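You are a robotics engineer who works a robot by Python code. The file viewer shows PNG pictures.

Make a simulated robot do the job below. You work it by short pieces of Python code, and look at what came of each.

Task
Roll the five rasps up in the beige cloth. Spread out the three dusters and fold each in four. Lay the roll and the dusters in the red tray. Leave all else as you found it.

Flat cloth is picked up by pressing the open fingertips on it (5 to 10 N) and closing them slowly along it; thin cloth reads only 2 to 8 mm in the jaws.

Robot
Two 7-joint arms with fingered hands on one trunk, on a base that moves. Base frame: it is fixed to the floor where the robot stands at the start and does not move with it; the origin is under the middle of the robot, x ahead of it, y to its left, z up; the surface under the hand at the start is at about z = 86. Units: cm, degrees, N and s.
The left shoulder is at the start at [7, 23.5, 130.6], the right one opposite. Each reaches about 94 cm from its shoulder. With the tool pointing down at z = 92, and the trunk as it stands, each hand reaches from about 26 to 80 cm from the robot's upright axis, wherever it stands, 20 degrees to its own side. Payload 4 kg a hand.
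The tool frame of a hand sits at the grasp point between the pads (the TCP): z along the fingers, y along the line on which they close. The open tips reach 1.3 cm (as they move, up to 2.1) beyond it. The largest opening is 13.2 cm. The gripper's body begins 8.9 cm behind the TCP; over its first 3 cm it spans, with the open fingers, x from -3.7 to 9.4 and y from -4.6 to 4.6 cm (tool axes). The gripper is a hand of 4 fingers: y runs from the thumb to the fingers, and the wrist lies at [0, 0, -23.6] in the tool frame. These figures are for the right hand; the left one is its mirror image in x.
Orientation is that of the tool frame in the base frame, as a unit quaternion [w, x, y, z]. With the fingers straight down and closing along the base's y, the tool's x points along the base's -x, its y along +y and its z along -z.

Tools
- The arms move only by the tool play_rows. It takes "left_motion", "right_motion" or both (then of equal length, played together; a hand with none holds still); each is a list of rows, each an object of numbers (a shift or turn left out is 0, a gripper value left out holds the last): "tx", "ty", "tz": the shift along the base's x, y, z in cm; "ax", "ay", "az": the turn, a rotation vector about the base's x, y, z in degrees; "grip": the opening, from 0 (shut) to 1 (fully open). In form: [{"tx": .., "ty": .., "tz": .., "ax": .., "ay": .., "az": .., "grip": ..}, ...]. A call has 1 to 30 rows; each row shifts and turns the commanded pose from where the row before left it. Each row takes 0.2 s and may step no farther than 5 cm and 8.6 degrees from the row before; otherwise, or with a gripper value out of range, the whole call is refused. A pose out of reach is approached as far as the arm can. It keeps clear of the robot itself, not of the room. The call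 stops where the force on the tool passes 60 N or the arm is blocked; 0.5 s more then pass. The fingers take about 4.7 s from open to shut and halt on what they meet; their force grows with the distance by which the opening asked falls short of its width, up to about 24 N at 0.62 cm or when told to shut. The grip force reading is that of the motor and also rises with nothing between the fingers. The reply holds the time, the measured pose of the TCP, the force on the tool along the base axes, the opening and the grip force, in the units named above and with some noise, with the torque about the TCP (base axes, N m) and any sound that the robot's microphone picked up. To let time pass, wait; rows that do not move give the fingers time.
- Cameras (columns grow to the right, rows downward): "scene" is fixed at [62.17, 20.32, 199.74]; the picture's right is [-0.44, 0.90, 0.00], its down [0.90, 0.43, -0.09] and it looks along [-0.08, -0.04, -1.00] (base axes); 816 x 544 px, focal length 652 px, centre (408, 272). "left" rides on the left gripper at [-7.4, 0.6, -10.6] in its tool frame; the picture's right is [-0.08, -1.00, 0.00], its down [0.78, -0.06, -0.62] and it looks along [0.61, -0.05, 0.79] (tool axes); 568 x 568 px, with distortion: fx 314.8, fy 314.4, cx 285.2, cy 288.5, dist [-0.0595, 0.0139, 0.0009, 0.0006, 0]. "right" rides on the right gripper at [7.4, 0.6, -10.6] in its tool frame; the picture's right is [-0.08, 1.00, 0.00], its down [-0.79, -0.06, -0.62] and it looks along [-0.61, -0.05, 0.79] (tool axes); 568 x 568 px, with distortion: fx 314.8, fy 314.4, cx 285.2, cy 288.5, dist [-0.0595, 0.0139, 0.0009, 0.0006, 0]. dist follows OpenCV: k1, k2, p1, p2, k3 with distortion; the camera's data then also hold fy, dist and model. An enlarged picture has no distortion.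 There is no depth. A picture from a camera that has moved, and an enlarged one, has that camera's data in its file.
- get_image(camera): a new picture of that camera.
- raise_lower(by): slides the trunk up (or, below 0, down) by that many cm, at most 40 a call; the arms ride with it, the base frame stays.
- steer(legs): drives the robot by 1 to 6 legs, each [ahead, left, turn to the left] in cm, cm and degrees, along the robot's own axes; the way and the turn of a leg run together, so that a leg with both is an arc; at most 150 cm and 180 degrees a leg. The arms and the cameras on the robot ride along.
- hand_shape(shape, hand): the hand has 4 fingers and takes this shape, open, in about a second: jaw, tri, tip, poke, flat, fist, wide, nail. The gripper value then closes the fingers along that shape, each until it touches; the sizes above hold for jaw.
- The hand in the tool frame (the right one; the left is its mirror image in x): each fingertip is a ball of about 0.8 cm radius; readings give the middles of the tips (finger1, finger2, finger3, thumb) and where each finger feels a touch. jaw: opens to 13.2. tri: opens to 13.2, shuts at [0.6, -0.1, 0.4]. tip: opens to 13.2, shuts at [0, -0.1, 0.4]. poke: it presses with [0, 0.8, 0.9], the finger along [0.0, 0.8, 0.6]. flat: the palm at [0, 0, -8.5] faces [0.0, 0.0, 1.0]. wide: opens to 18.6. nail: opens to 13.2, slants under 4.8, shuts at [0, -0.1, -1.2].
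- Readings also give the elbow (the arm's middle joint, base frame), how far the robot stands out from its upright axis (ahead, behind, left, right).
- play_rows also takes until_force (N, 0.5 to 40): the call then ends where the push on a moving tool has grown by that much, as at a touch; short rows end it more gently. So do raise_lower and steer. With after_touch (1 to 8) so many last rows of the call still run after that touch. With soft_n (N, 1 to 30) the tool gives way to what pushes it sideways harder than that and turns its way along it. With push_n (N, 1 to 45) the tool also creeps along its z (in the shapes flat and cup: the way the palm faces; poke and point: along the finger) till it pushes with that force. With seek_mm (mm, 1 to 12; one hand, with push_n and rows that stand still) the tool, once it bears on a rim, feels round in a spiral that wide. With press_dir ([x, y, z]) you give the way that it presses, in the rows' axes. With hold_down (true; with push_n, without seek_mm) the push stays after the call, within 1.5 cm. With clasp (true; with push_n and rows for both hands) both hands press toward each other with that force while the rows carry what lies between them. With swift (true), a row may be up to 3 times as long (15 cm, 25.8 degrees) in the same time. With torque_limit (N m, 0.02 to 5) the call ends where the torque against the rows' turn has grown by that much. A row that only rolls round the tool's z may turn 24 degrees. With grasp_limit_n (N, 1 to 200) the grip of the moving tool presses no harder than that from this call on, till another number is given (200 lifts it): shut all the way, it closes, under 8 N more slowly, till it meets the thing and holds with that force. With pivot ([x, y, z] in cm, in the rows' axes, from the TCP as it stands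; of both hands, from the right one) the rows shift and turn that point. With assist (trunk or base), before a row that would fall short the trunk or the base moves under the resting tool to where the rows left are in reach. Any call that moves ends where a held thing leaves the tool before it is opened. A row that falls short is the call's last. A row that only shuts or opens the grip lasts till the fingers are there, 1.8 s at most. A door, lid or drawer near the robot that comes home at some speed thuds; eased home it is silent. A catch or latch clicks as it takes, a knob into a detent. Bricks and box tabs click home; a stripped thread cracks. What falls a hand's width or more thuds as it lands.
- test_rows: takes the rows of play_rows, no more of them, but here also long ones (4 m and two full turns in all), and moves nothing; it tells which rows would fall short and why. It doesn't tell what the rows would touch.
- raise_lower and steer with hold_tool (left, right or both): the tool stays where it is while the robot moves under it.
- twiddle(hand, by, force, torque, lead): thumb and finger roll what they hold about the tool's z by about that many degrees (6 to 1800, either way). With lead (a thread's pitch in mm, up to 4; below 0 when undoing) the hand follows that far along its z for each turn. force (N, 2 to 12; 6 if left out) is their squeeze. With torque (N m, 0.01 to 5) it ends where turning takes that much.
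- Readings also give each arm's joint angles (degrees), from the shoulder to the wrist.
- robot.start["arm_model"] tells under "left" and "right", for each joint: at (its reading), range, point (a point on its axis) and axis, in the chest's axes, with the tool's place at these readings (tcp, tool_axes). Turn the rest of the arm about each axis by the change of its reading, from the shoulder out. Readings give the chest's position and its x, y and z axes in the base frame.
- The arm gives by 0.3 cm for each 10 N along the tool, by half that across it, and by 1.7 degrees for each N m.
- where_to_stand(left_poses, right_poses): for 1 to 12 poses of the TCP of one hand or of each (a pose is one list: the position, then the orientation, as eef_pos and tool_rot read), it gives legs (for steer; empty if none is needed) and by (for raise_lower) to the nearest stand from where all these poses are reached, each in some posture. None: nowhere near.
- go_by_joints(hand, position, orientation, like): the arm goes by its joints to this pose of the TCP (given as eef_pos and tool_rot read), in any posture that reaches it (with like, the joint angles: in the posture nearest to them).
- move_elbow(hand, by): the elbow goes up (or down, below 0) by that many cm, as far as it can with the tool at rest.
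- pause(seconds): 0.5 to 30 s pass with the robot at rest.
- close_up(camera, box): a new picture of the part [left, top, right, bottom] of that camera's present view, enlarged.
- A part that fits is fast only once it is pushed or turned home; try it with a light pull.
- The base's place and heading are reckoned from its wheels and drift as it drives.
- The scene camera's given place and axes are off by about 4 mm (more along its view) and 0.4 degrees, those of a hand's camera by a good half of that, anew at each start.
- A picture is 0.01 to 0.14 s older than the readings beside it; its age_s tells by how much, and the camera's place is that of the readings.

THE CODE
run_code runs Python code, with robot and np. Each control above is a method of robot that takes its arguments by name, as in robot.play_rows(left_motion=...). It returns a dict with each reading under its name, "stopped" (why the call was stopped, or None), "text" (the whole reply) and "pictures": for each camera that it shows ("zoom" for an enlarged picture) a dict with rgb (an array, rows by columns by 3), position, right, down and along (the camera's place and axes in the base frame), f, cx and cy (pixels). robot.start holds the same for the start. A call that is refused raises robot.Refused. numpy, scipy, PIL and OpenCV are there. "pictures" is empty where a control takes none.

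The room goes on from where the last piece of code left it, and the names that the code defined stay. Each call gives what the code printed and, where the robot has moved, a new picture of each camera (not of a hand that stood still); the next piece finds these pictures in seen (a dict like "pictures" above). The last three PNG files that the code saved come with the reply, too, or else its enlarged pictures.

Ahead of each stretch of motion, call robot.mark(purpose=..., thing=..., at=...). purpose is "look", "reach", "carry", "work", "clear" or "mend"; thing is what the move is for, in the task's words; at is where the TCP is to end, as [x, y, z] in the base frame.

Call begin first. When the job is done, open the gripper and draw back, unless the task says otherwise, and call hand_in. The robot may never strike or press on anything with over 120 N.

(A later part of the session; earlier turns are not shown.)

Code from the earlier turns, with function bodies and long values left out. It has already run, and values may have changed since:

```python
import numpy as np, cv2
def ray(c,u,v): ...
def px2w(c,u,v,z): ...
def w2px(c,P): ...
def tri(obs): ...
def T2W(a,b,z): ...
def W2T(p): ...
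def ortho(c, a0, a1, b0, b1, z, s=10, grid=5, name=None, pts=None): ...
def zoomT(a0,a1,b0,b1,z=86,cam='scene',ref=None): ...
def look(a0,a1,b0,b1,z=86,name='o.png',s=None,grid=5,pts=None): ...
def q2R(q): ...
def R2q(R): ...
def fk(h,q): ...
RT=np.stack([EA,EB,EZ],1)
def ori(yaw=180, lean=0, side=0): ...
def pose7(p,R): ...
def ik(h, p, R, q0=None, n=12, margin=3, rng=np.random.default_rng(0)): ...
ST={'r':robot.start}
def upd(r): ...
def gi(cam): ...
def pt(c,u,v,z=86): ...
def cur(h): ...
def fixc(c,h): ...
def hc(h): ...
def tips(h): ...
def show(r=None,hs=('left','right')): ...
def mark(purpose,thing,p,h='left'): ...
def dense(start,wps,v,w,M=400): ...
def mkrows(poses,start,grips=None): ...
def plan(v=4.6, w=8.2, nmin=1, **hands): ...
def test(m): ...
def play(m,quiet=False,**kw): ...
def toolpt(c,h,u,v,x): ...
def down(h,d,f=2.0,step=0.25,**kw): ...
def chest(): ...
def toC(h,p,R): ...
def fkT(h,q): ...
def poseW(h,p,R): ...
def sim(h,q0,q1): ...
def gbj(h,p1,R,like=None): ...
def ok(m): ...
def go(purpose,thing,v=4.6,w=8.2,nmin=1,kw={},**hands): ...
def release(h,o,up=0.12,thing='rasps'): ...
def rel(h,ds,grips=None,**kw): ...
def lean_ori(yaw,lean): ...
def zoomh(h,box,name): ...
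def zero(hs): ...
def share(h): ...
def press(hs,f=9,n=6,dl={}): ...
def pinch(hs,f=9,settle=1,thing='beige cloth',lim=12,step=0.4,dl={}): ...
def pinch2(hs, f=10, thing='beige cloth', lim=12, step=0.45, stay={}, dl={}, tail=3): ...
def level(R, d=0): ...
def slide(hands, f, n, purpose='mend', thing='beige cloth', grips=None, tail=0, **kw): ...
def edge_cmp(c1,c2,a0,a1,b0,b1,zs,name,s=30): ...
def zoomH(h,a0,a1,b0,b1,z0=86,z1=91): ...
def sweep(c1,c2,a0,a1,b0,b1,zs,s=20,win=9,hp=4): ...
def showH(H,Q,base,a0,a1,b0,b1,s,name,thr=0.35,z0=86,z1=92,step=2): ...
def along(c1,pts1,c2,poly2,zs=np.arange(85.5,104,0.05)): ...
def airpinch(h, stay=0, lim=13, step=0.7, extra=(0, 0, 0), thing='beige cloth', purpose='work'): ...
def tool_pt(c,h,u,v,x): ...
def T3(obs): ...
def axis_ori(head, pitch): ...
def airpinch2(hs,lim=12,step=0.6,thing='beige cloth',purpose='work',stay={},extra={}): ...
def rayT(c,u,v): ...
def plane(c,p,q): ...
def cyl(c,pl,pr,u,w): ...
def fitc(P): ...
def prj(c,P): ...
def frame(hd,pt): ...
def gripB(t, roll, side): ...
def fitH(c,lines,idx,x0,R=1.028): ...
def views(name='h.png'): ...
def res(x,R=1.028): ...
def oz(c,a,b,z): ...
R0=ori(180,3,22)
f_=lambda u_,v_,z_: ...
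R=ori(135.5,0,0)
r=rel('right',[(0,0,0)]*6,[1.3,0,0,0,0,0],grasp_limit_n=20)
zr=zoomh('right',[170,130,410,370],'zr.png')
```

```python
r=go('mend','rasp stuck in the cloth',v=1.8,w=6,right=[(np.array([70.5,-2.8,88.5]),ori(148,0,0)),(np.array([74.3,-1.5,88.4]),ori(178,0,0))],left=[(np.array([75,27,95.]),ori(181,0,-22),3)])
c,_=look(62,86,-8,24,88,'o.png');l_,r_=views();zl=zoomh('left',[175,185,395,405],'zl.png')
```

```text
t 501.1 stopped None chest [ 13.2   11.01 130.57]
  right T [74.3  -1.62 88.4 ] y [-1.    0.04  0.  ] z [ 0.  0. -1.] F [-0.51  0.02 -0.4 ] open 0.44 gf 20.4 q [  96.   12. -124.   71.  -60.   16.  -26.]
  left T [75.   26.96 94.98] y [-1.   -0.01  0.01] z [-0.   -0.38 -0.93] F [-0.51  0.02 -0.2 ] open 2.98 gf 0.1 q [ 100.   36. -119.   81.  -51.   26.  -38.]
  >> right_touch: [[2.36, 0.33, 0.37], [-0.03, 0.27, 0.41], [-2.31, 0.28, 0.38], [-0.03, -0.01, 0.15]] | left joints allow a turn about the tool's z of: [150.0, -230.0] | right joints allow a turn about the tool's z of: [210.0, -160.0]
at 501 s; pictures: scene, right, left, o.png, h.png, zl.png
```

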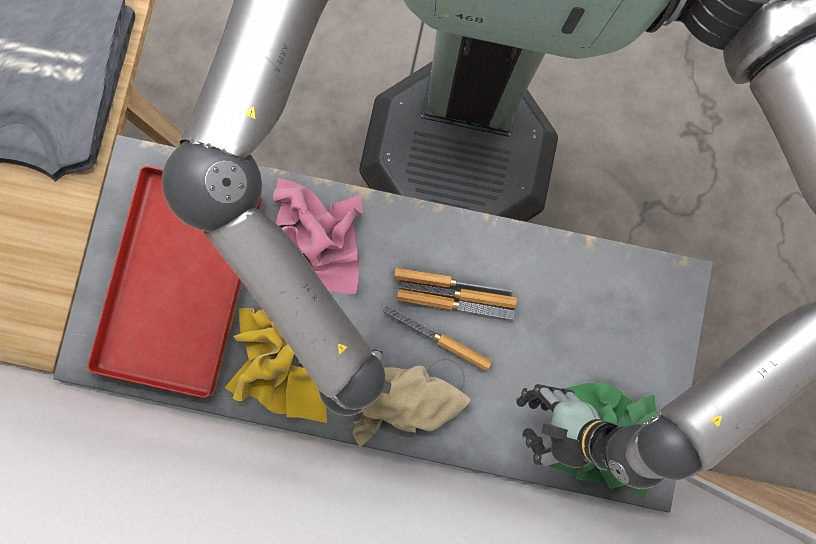

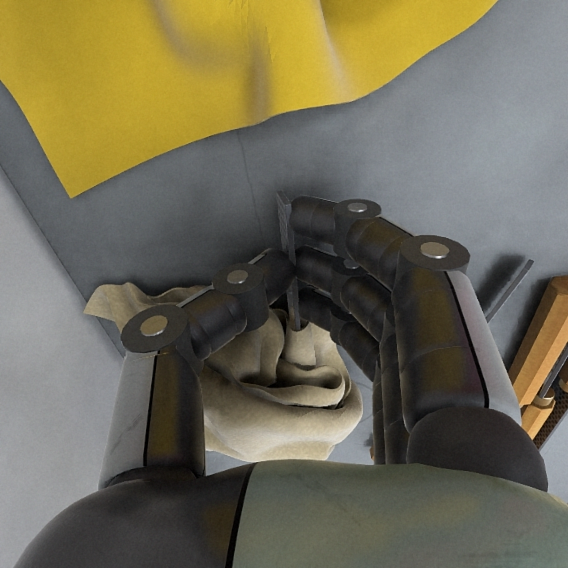

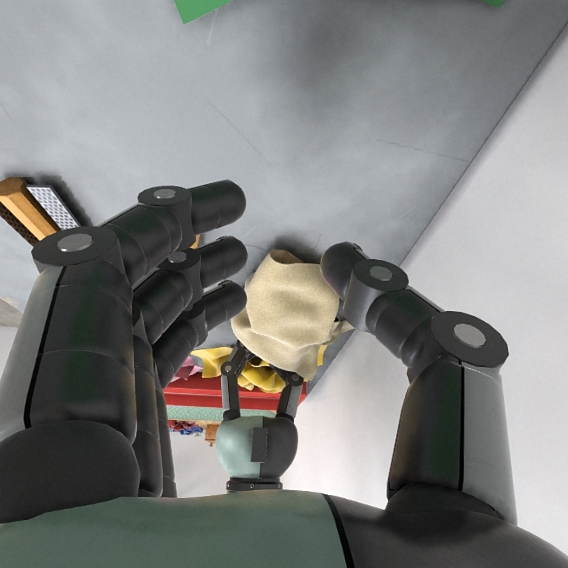

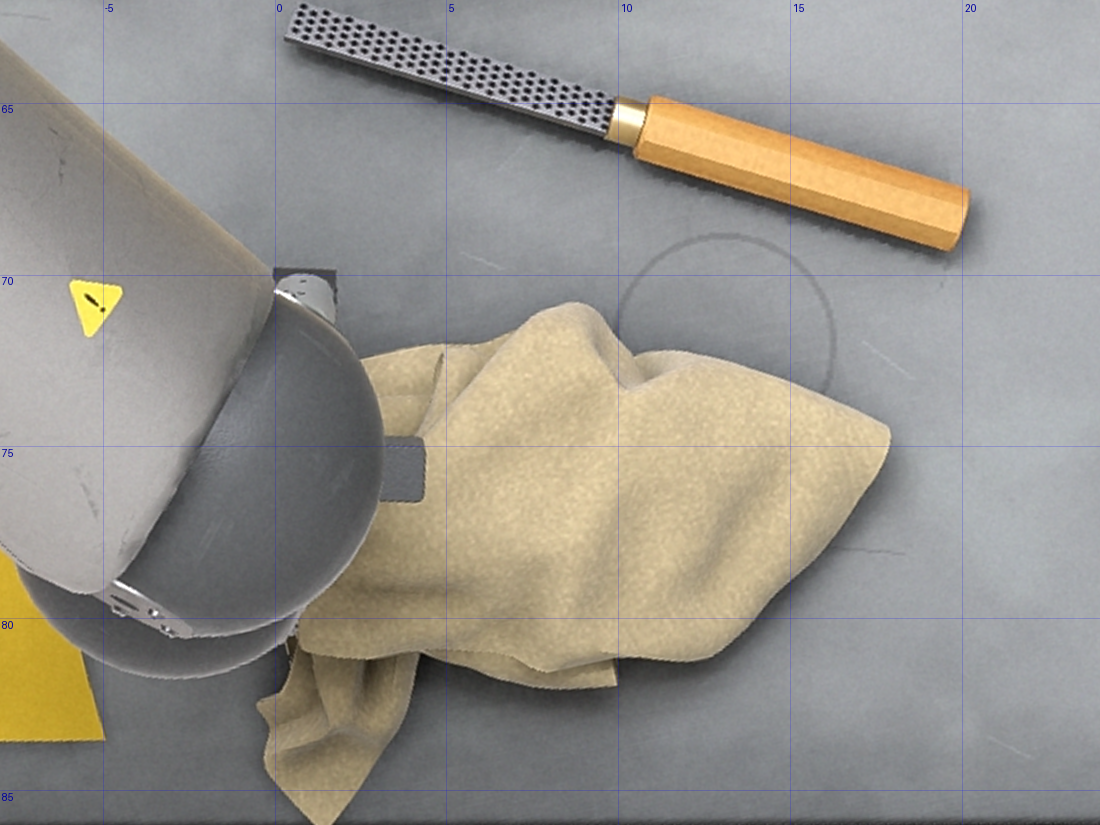

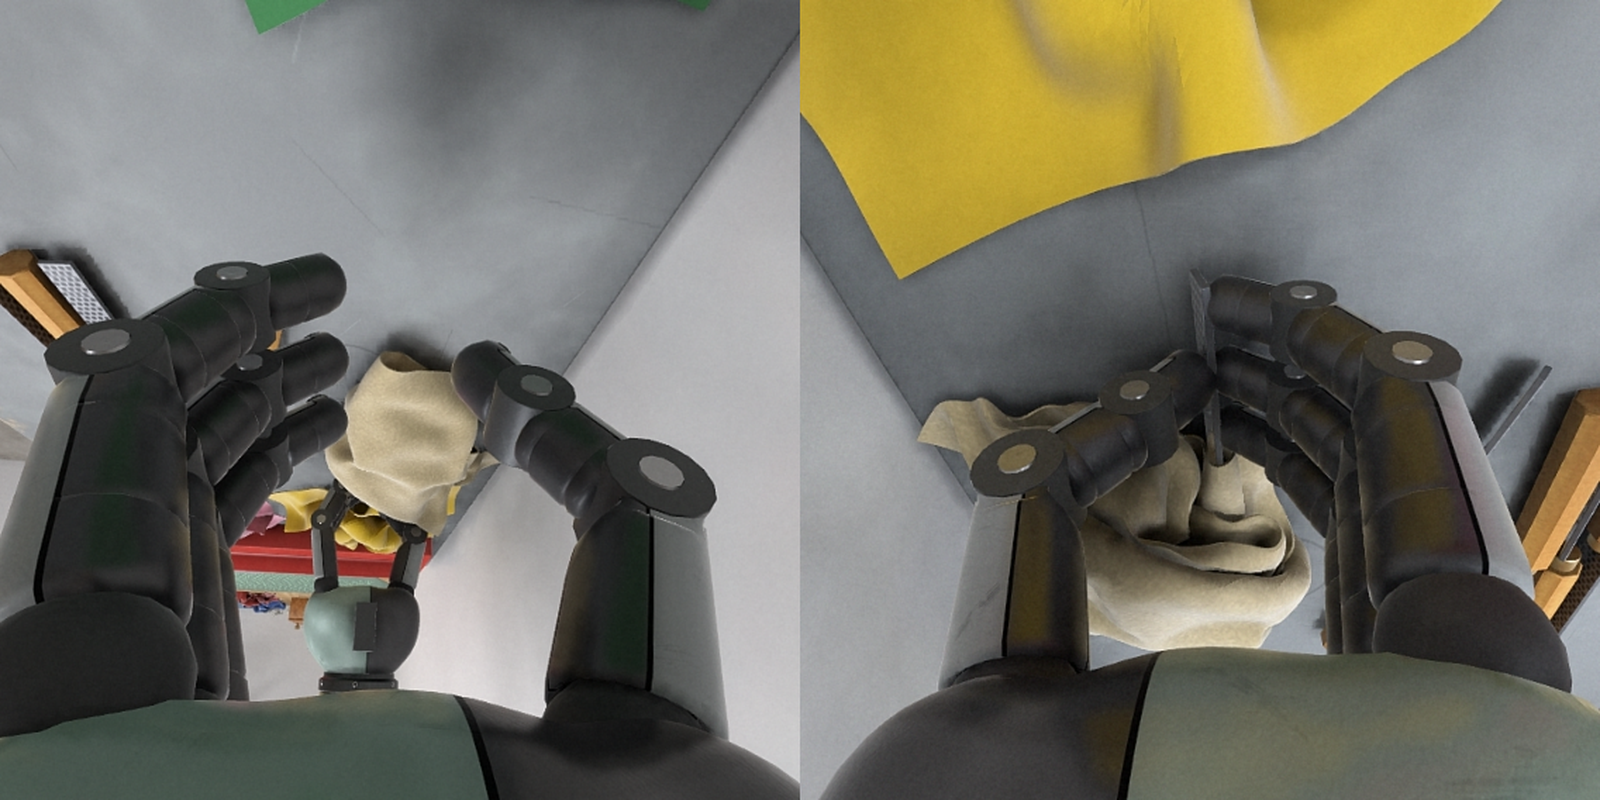

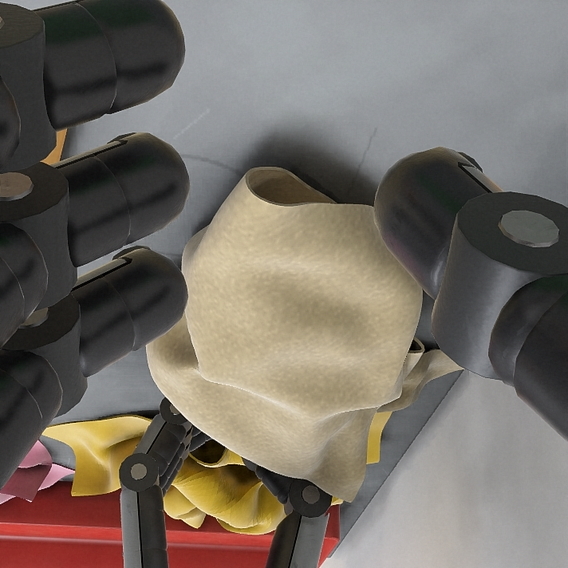

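```python
poly=[(247,175),(262,196),(290,204),(340,204),(380,206),(415,250),(422,310),(412,345),(402,372),(398,398),(376,410),(368,450),(358,495)]
pts=[oz(c,a_,b_,88) for a_,b_ in [(74.7,17.9),(76.5,16.9),(78,15.7),(80,13.9),(81.15,12.4),(81.15,9.8),(81.45,8),(81,5),(81.1,2)]]
print(along(c,pts,zl,poly))
```

```text
[577. 319.] [74.7  17.91 87.95] 0.4
[554. 346.] [76.54 16.94 87.6 ] 0.8
[528. 367.] [78.14 15.82 86.75] 0.1
[491. 395.] [79.36 13.52 92.85] 0.3
[461. 409.] [81.04 12.35 88.75] 0.6
[417. 399.] [80.88  9.72 89.9 ] 0.1
[385. 398.] [81.28  7.97 89.15] 0.2
[336. 379.] [80.73  5.   89.9 ] 0.3
[285. 369.] [80.47  2.12 92.4 ] 0.0
None
at 501 s; pictures: none, as the robot has not moved
```

```python
R=ori(182,1,-12)
r=go('mend','beige cloth',v=2.5,left=[(np.array([79,16,96.5]),ori(182,0,-15),3.6),(np.array([80.0,11.6,94.0]),R,3.6),(np.array([80.0,11.2,88.8]),R,3.6)])
zl=zoomh('left',[150,150,410,410],'zl.png');l_,r_=views()
```

```text
t 504.5 stopped None chest [ 13.21  10.89 130.4 ]
  left T [79.99 11.2  88.82] y [-1.   -0.03 -0.01] z [ 0.02 -0.21 -0.98] F [-0.22 -0.05  0.7 ] open 3.57 gf 0.0 q [  92.    2. -123.   52.  -52.   27.  -30.]
  >> right_touch: [[2.3, 0.14, 0.31], [0.02, 0.3, 0.42], [-2.36, 0.31, 0.37], [-0.03, -0.06, 0.24]] | left joints allow a turn about the tool's z of: [160.0, -240.0]
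at 504 s; pictures: scene, left, zl.png, h.png
```

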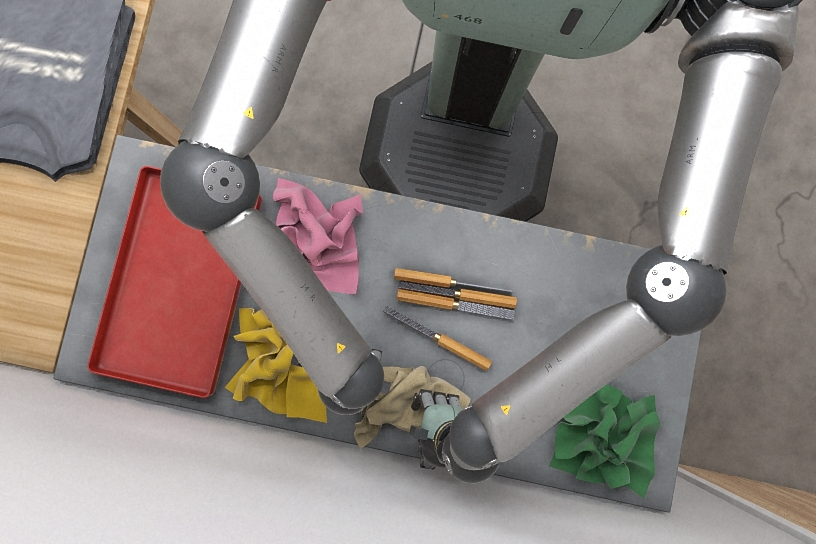

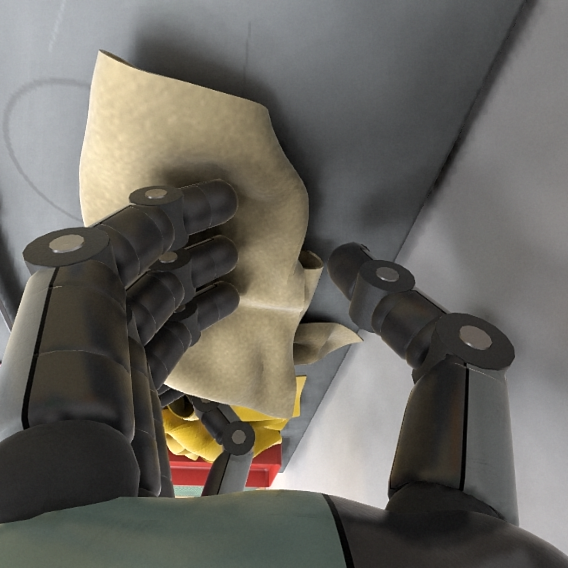

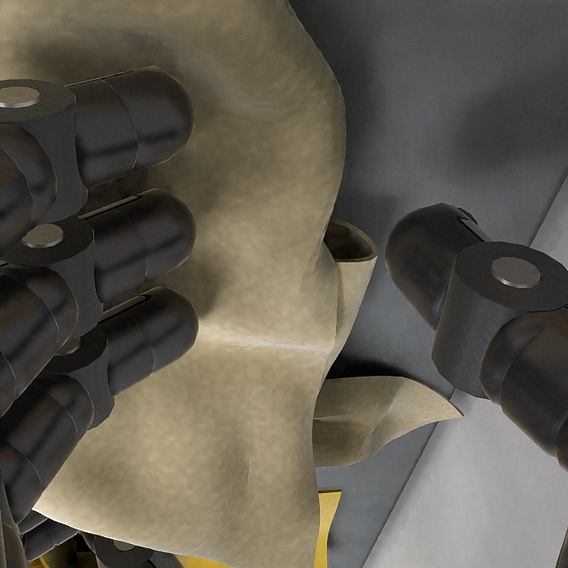

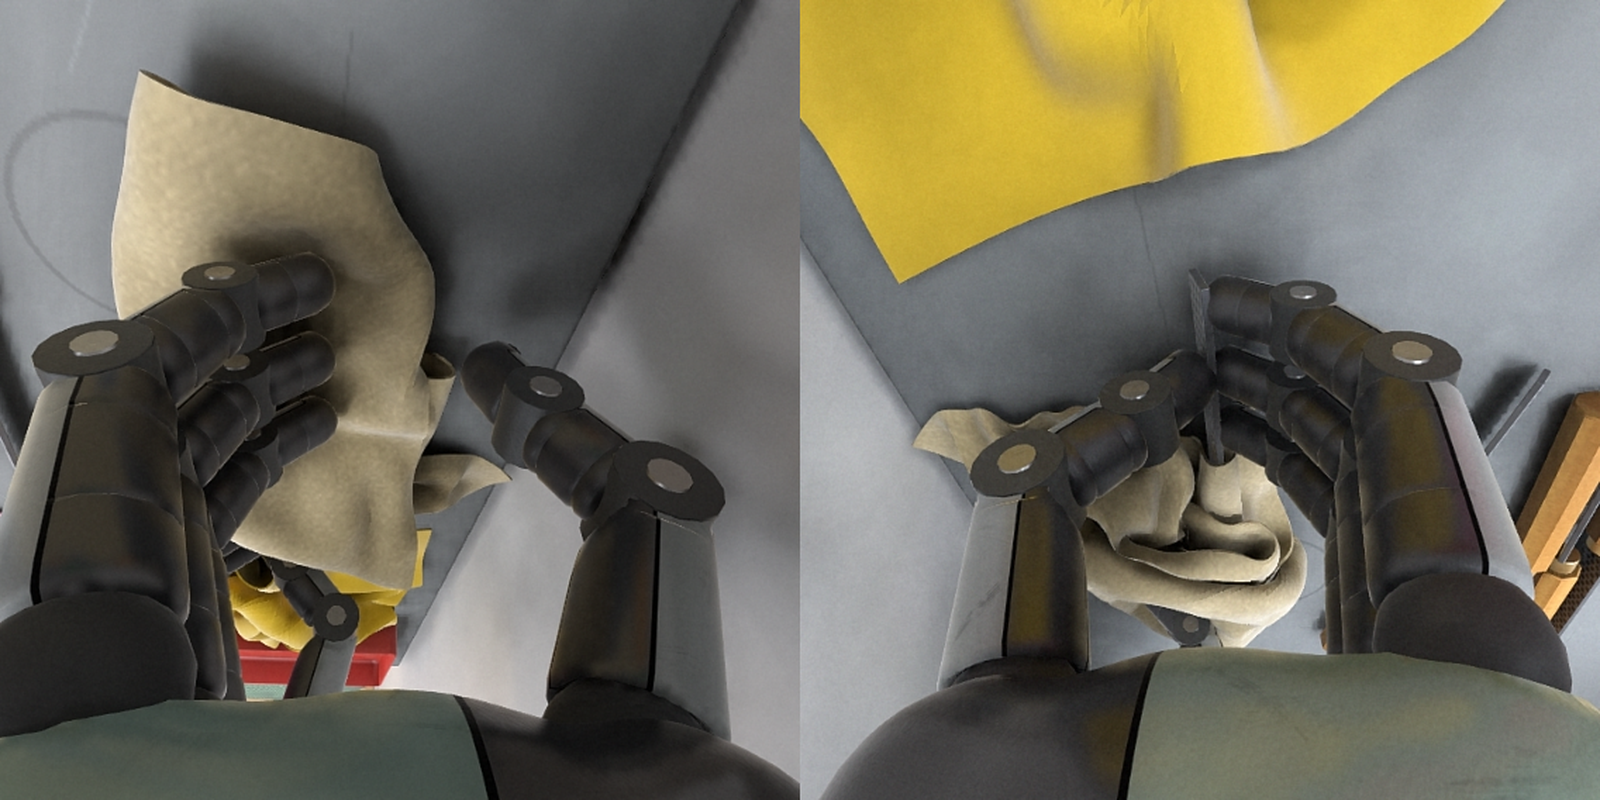

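```python
r=airpinch('left',0,12,0.6,extra=(0,0.6,-0.4),purpose='mend')
zl=zoomh('left',[150,150,410,410],'zl.png')
```

```text
t 506.3 stopped None chest [ 13.22  10.88 130.4 ]
  left T [79.94 11.84 88.41] y [-1.   -0.03 -0.01] z [ 0.02 -0.21 -0.98] F [-0.34 -0.12  0.4 ] open 0.0 gf 2.1 q [  91.    3. -123.   52.  -52.   26.  -30.]
  >> left_mean force: [-0.43, -0.31, 0.27] | right_mean force: [-0.22, -0.33, -0.32] | right_touch: [[2.23, 0.3, 0.33], [0.03, 0.19, 0.37], [-2.33, 0.27, 0.49], [0.1, 0.07, 0.2]] | left joints allow a turn about the tool's z of: [160.0, -240.0]
[[-2.3, 0.32, 0.59], [0.04, 0.45, 0.68], [2.26, 0.17, 0.66], [0.05, -0.92, 0.41]]
at 506 s; pictures: scene, left, zl.png
```

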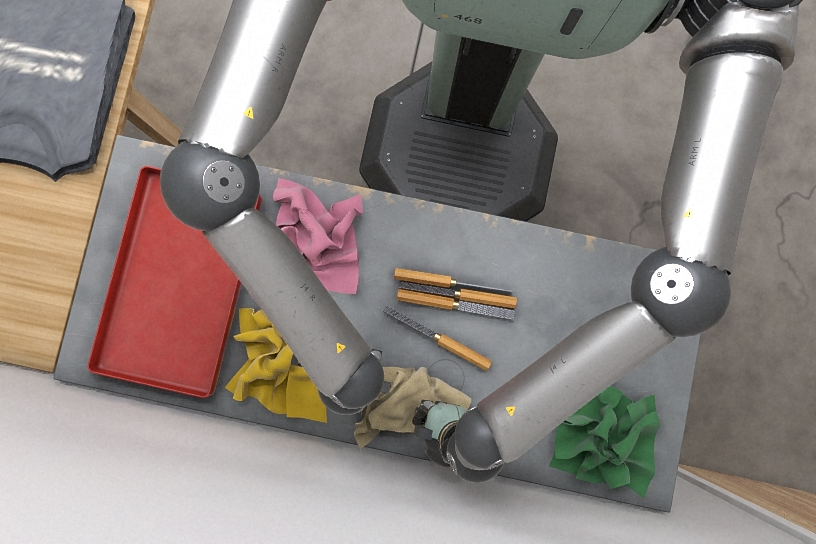

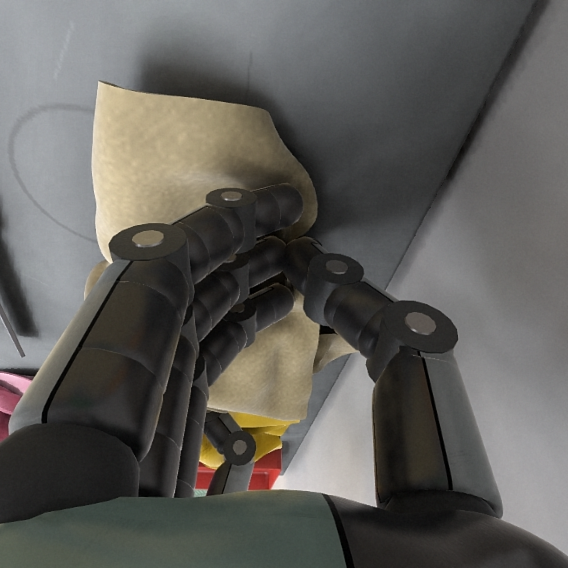

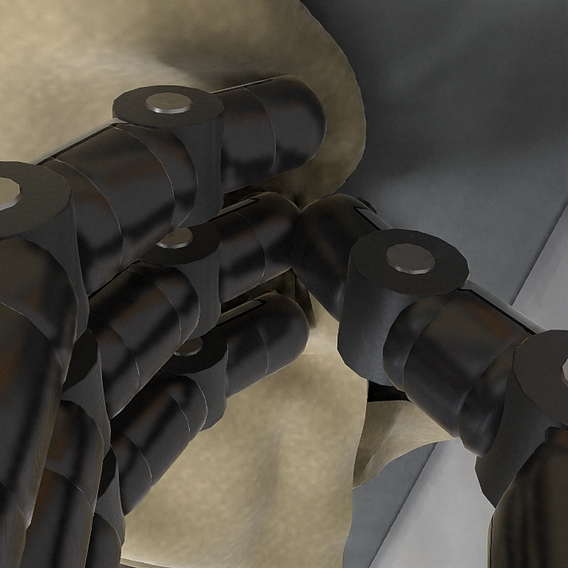

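```python
R=ori(178,0,-11)
r=go('mend','beige cloth',v=2.0,nmin=7,left=[(np.array([80.0,12.2,91.5]),ori(182,1,-12),1.3),(np.array([77.5,14.5,93.0]),R,1.3),(np.array([74.95,15.0,91.6]),R,1.3)])
zl=zoomh('left',[150,90,410,350],'zl.png');l_,r_=views()
for u_,v_ in [(283,195),(296,330)]: print([np.round(W2T(px2w(r_,u_,v_,z_)),2) for z_ in (87.2,88.5,89)])
```

```text
t 508.8 stopped None chest [ 13.21  10.92 130.4 ]
  left T [74.99 15.03 91.63] y [-1.    0.03 -0.01] z [ 0.01 -0.18 -0.98] F [-0.12 -0.07 -0.2 ] open 1.14 gf 0.0 q [  97.   14. -120.   74.  -55.   19.  -28.]
  >> right_touch: [[2.28, 0.21, 0.29], [-0.02, 0.26, 0.4], [-2.33, 0.3, 0.32], [0.02, -0.05, 0.17]] | left joints allow a turn about the tool's z of: [160.0, -220.0]
[array([74.05, -4.56, 87.2 ]), array([73.98, -5.07, 88.5 ]), array([73.96, -5.26, 89.  ])]
[array([74.24,  2.84, 87.2 ]), array([74.15,  1.52, 88.5 ]), array([74.11,  1.01, 89.  ])]
at 509 s; pictures: scene, left, zl.png, h.png
```

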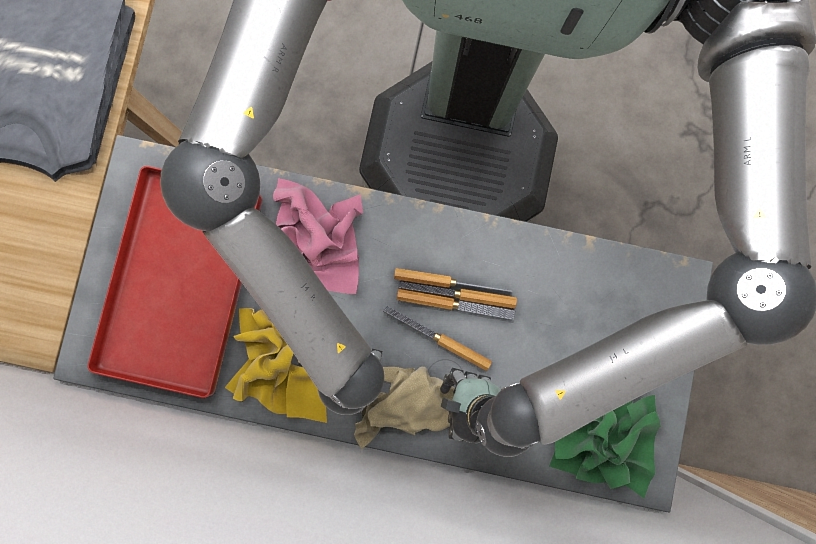

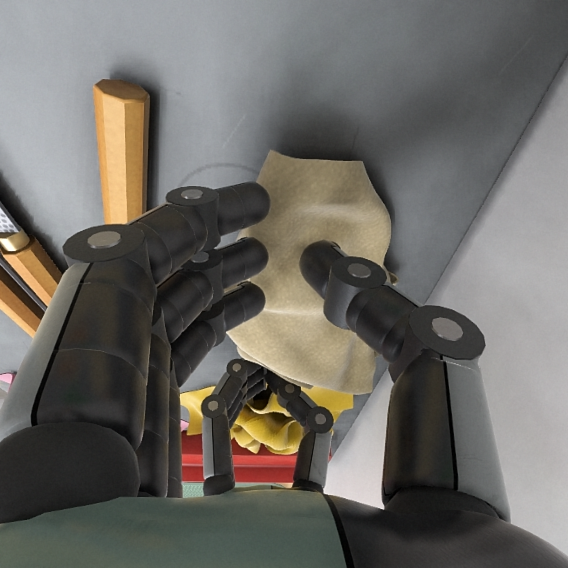

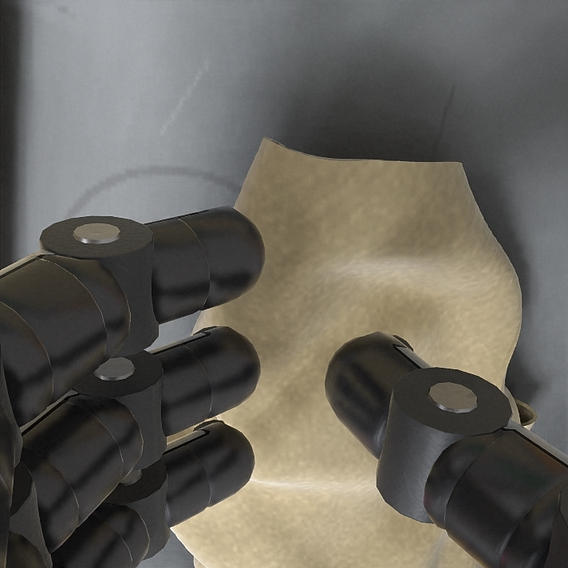

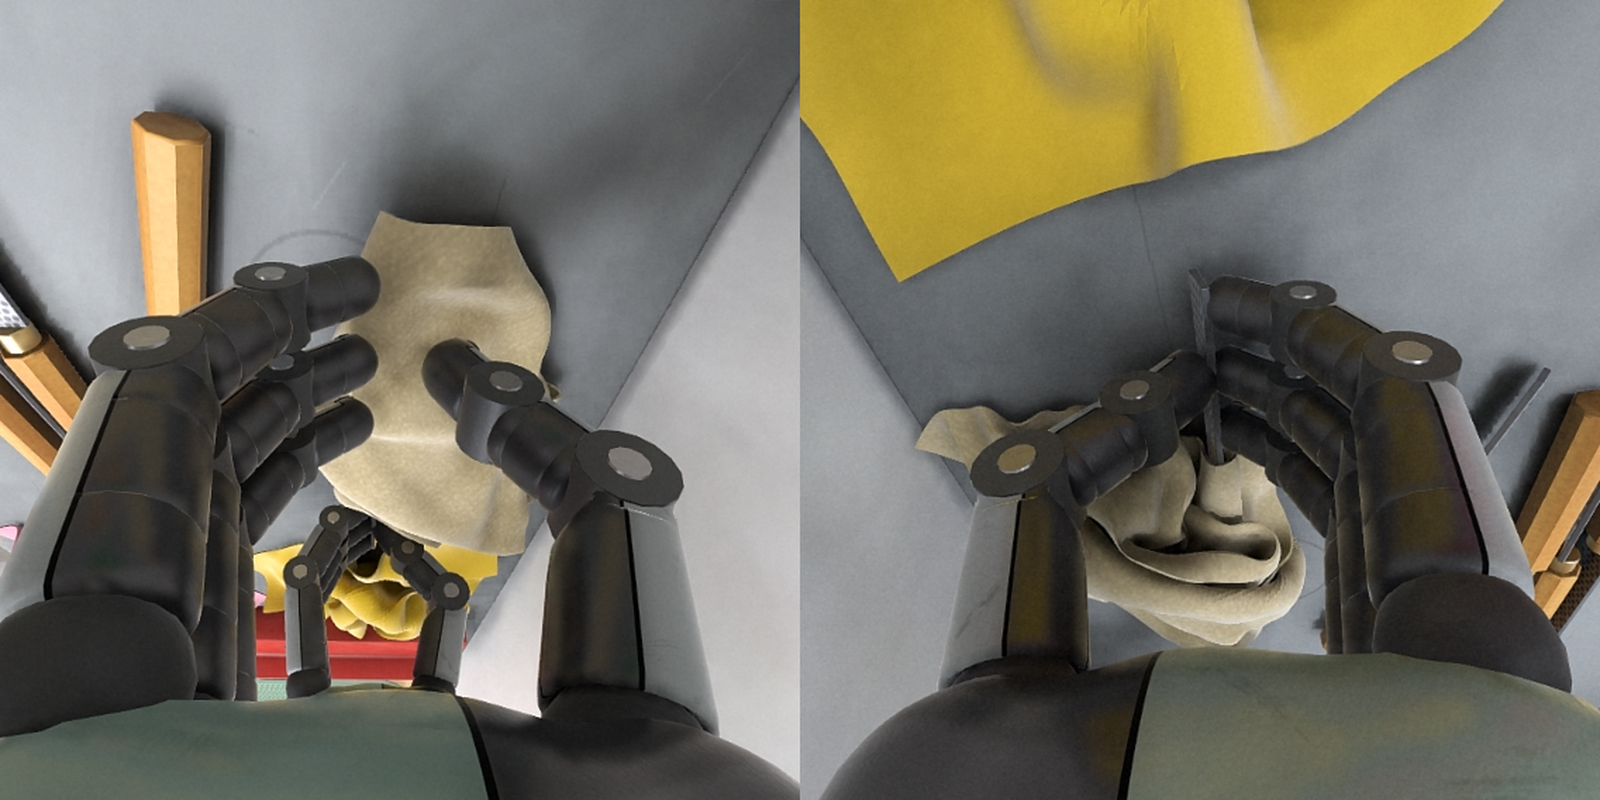

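```python
mark('mend','beige cloth',[74.75,14.8,88.8],'left')
r=rel('left',[(-0.25,-0.2,-0.5)]+[(0,0,-0.35)]*9,until_force=4);show(r)
print(np.round(tips('left'),2))
zl=zoomh('left',[150,90,410,350],'zl.png')
```

```text
t 511.6 stopped stopped in row 10 (left hand): the force on the tool changed by as much as was asked; the commanded pose now lies on the row's line, as far along as the tool got chest [ 13.23  10.93 130.54]
  left T [74.73 14.81 88.36] y [-1.    0.03 -0.01] z [ 0.   -0.18 -0.98] F [-0.44  0.31  1.1 ] open 1.29 gf 0.0 q [  94.   13. -122.   72.  -52.   18.  -28.]
  >> right_touch: [[2.26, 0.21, 0.26], [-0.03, 0.28, 0.47], [-2.31, 0.35, 0.33], [0.0, 0.02, 0.16]] | left joints allow a turn about the tool's z of: [160.0, -220.0] | stopped in row 10 (left hand): the force on the tool changed by as much as was asked; the commanded pose now lies on the row's line, as far along as the tool got
t 511.6 stopped stopped in row 10 (left hand): the force on the tool changed by as much as was asked; the commanded pose now lies on the row's line, as far along as the tool got chest [ 13.23  10.93 130.54]
  left T [74.73 14.81 88.36] y [-1.    0.03 -0.01] z [ 0.   -0.18 -0.98] F [-0.44  0.31  1.1 ] open 1.29 gf 0.0 q [  94.   13. -122.   72.  -52.   18.  -28.]
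  right T [74.27 -1.68 88.36] y [-1.    0.04 -0.  ] z [ 0. -0. -1.] F [-0.41 -0.42  0.2 ] open 0.44 gf 19.8 q [  96.   12. -124.   72.  -61.   15.  -26.]
  >> right_touch: [[2.26, 0.21, 0.26], [-0.03, 0.28, 0.47], [-2.31, 0.35, 0.33], [0.0, 0.02, 0.16]] | left joints allow a turn about the tool's z of: [160.0, -220.0] | stopped in row 10 (left hand): the force on the tool changed by as much as was asked; the commanded pose now lies on the row's line, as far along as the tool got
[[73.35 17.03 87.43]
 [73.19 14.76 87.86]
 [73.26 12.53 88.23]
 [76.31 14.71 87.99]]
at 512 s; pictures: scene, left, zl.png
```

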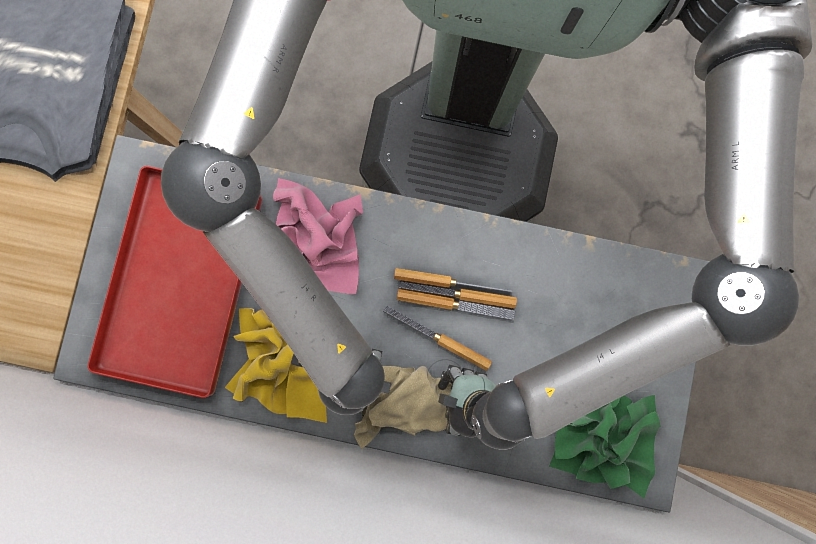

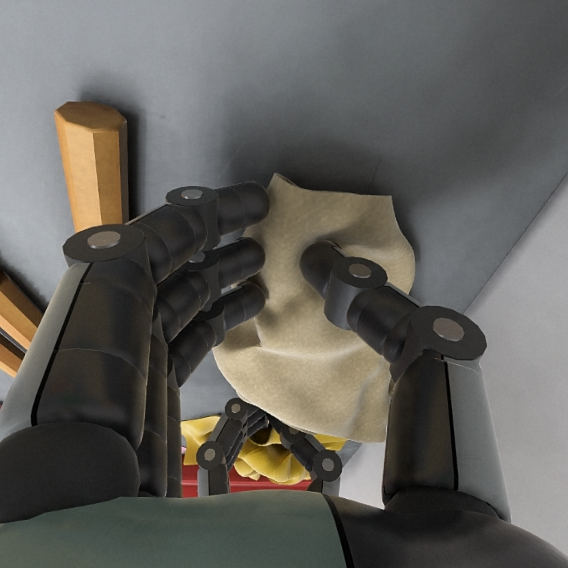

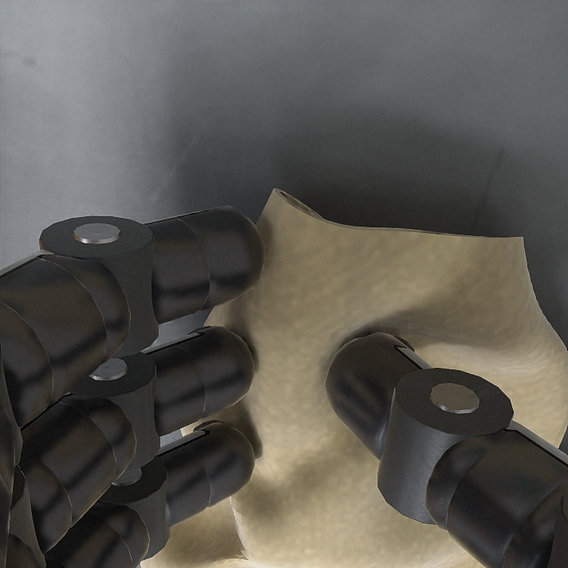

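```python
mark('mend','beige cloth',[74.6,9.6,88.6],'left')
w_=RT@np.array([-0.03,-1,0.05])
rows=[{'tz':0}]*2+[dict(tx=float(w_[0]*s_),ty=float(w_[1]*s_),tz=float(w_[2]*s_)) for s_ in (0.3,0.5,0.6,0.7,0.7,0.7,0.7,0.6,0.4)]
print(robot.test_rows(left_motion=rows)['text'][:200])
r=upd(robot.play_rows(left_motion=rows,push_n=6,press_dir=[0,0,-1]));show(r)
print(np.round(tips('left'),2))
zl=zoomh('left',[150,90,410,350],'zl.png');l_,r_=views()
```

```text
every row is in reach
left fingertips at the last pose, as now bent (base frame): [[67.3, 29.9, 87.6], [67.7, 27.7, 88.1], [68.3, 25.5, 88.5], [70.7, 28.4, 88.2]]
t 514.3 stopped None chest [ 13.19  10.92 130.54]
  left T [74.68 10.12 88.38] y [-1.    0.03 -0.01] z [ 0.01 -0.18 -0.98] F [0.6  7.57 6.  ] open 1.38 gf 0.0 q [  93.    6. -120.   67.  -53.   18.  -26.]
  right T [74.24 -2.11 88.25] y [-1.    0.04  0.  ] z [-0.   -0.01 -1.  ] F [-0.62 -7.26 -1.5 ] open 0.42 gf 19.6 q [  96.   12. -124.   71.  -61.   15.  -26.]
  >> left_touch: [-, -, -, [-0.09, -0.87, 0.85]] | right_touch: [[2.28, 0.36, 0.29], [-0.03, 0.32, 0.35], [-2.27, 0.2, 0.36], [-0.01, 0.0, 0.19]] | left joints allow a turn about the tool's z of: [160.0, -220.0]
[[73.3  12.29 87.46]
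 [73.32 10.11 87.9 ]
 [73.08  7.78 88.26]
 [76.38  9.98 88.02]]
at 514 s; pictures: scene, right, left, zl.png, h.png
```

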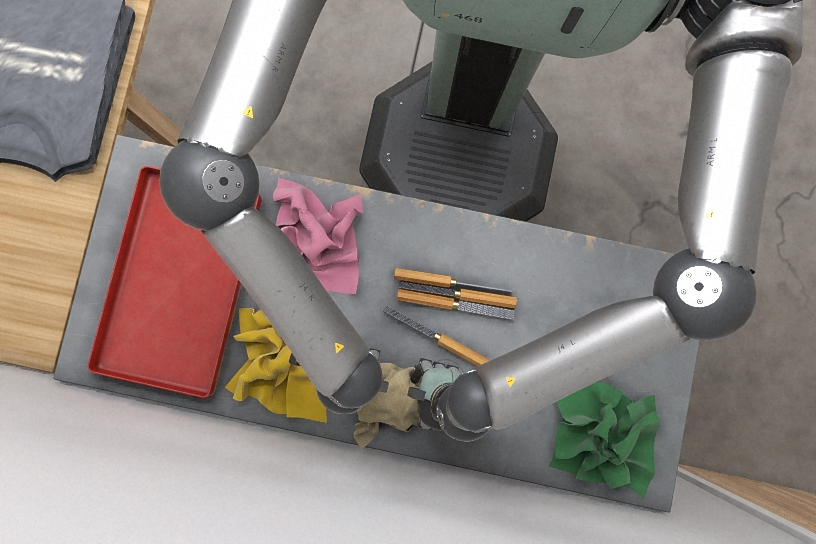

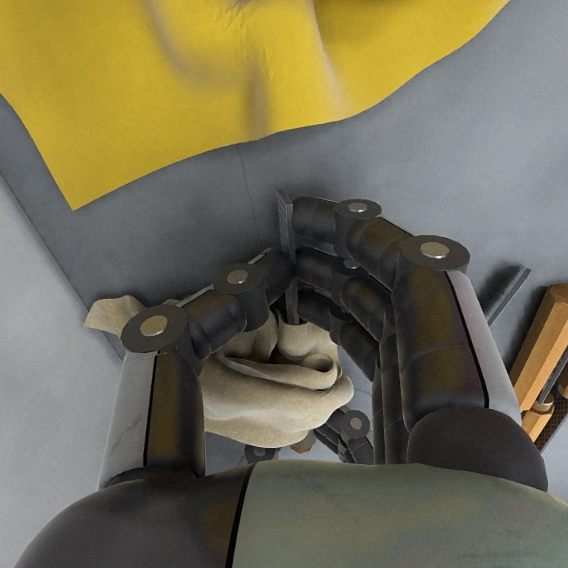

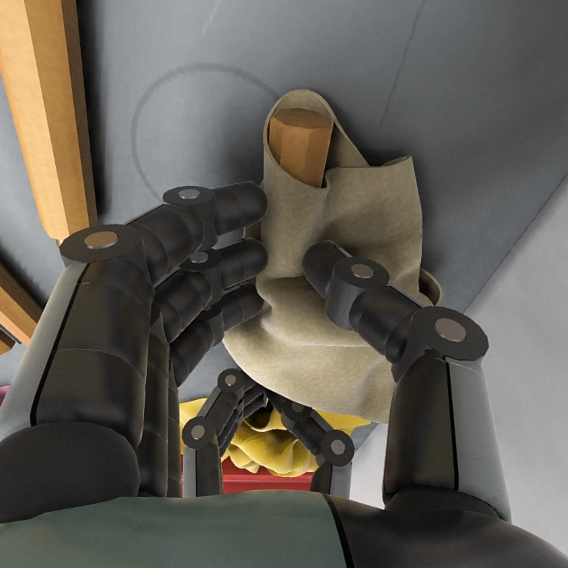

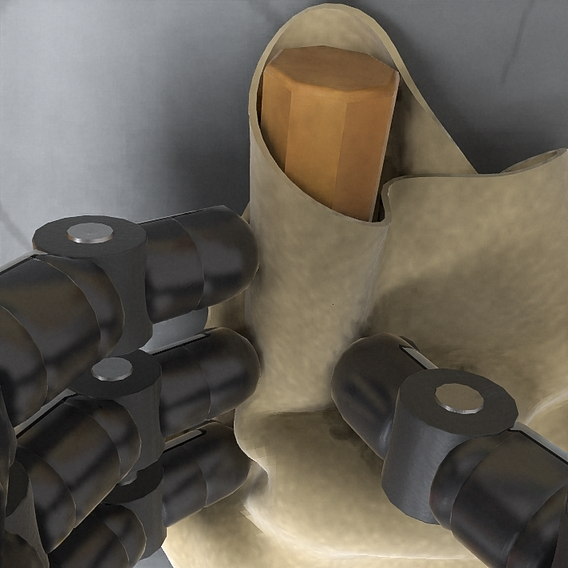

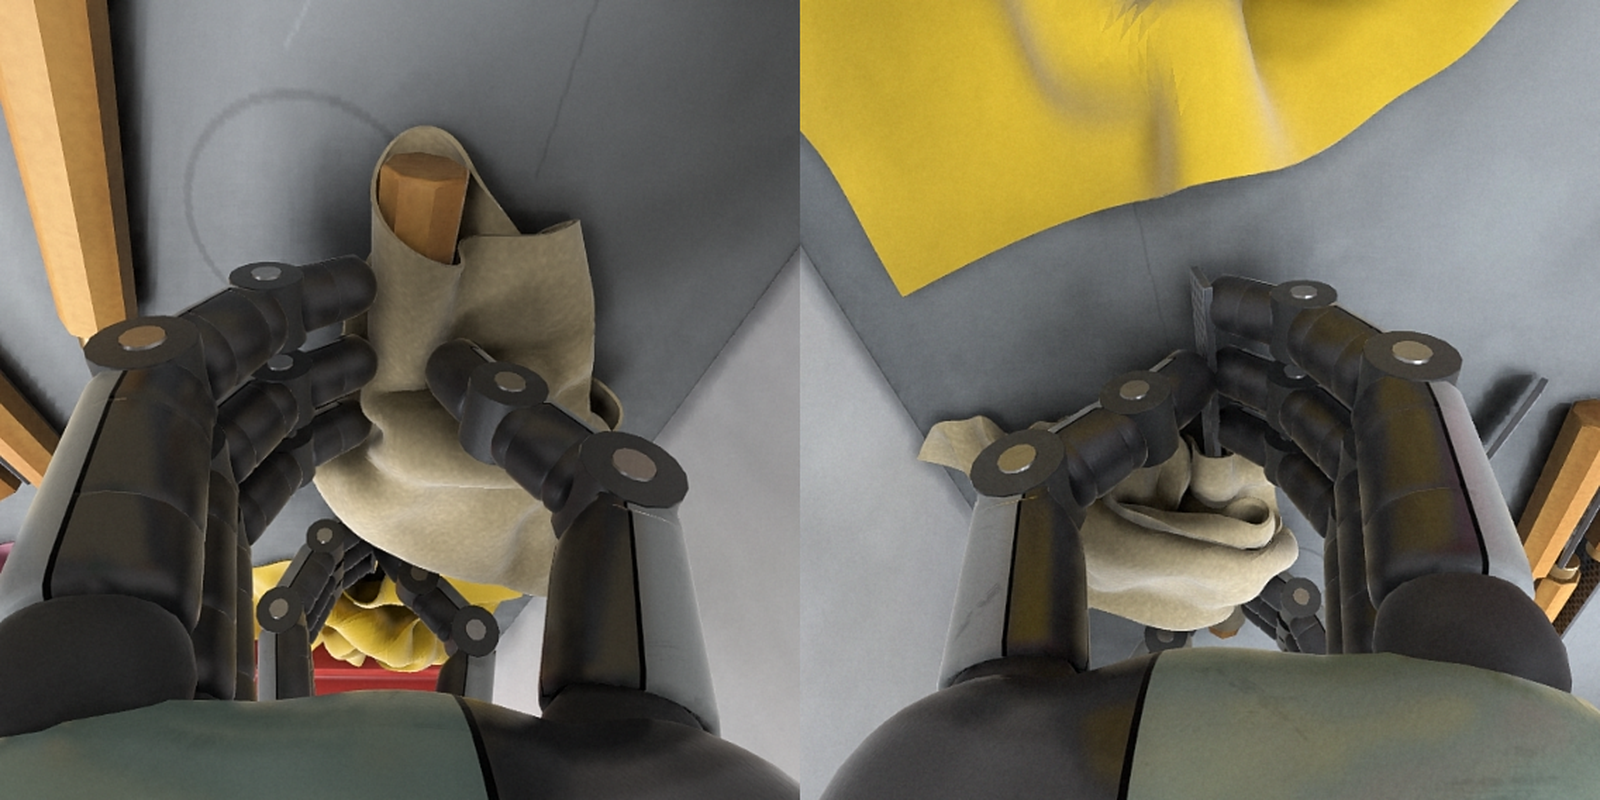

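```python
th=tips('left')[3];ax_=np.array([74.8,87.1]);Rr_=np.hypot(th[0]-ax_[0],th[2]-ax_[1]);a0=np.degrees(np.arctan2(th[2]-ax_[1],th[0]-ax_[0]));print(Rr_,a0)
mark('mend','beige cloth',[71.0,10.6,88.4],'left')
r=rel('left',[(-0.2,0.35,0.03),(-0.25,0.3,0.03),(-0.2,0.1,0.02)],[2.7]*3)
th=tips('left')[3];print(th,ST['r']['left_force'])
P=[np.array([ax_[0]+(Rr_+0.1)*np.cos(np.radians(a_)),th[1],ax_[1]+(Rr_+0.1)*np.sin(np.radians(a_))]) for a_ in (45,60,75,90,105,120,135,148)]
ds=np.diff(np.vstack([th]+P),axis=0)
r=rel('left',ds,push_n=4,press_dir=[0,0,-1]);show(r)
print(np.round(tips('left'),2))
zl=zoomh('left',[130,60,450,380],'zl.png');l_,r_=views()
```

```text
1.8234225578885783 30.237152743948197
t 515.5 stopped None chest [ 13.23  10.91 130.54]
  left T [73.79 10.38 88.23] y [-1.    0.03 -0.01] z [ 0.   -0.19 -0.98] F [0.89 0.71 0.5 ] open 2.87 gf 7.5 q [  93.    8. -120.   70.  -53.   17.  -25.]
  >> right_touch: [[2.25, 0.16, 0.21], [-0.01, 0.27, 0.42], [-2.32, 0.32, 0.38], [-0.08, 0.08, 0.16]] | left joints allow a turn about the tool's z of: [160.0, -220.0]
[76.1  10.25 87.97] [0.7, 0.9, 0.5]
t 517.5 stopped stopped in row 7 (left hand): the held thing left the tool; the commanded pose is now the measured one chest [ 13.23  10.91 130.54]
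  left T [72.04 10.34 88.78] y [-1.    0.03 -0.02] z [ 0.01 -0.19 -0.98] F [0.14 0.58 2.4 ] open 2.75 gf 0.2 q [  94.   10. -118.   76.  -53.   13.  -23.]
  >> right_touch: [[2.19, 0.01, 0.16], [-0.1, 0.29, 0.4], [-2.36, 0.58, 0.45], [0.02, 0.0, 0.28]] | left joints allow a turn about the tool's z of: [170.0, -210.0] | stopped in row 7 (left hand): the held thing left the tool; the commanded pose is now the measured one
t 517.5 stopped stopped in row 7 (left hand): the held thing left the tool; the commanded pose is now the measured one chest [ 13.23  10.91 130.54]
  left T [72.04 10.34 88.78] y [-1.    0.03 -0.02] z [ 0.01 -0.19 -0.98] F [0.14 0.58 2.4 ] open 2.75 gf 0.2 q [  94.   10. -118.   76.  -53.   13.  -23.]
  right T [74.26 -1.74 88.32] y [-1.    0.03  0.  ] z [-0.  0. -1.] F [-1.38 -0.59  0.1 ] open 0.42 gf 20.0 q [  96.   12. -124.   72.  -60.   16.  -26.]
  >> right_touch: [[2.19, 0.01, 0.16], [-0.1, 0.29, 0.4], [-2.36, 0.58, 0.45], [0.02, 0.0, 0.28]] | left joints allow a turn about the tool's z of: [170.0, -210.0] | stopped in row 7 (left hand): the held thing left the tool; the commanded pose is now the measured one
[[69.84 12.55 87.74]
 [69.99 10.34 88.19]
 [69.91  8.08 88.67]
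 [74.43 10.25 88.49]]
at 518 s; pictures: scene, right, left, zl.png, h.png
```

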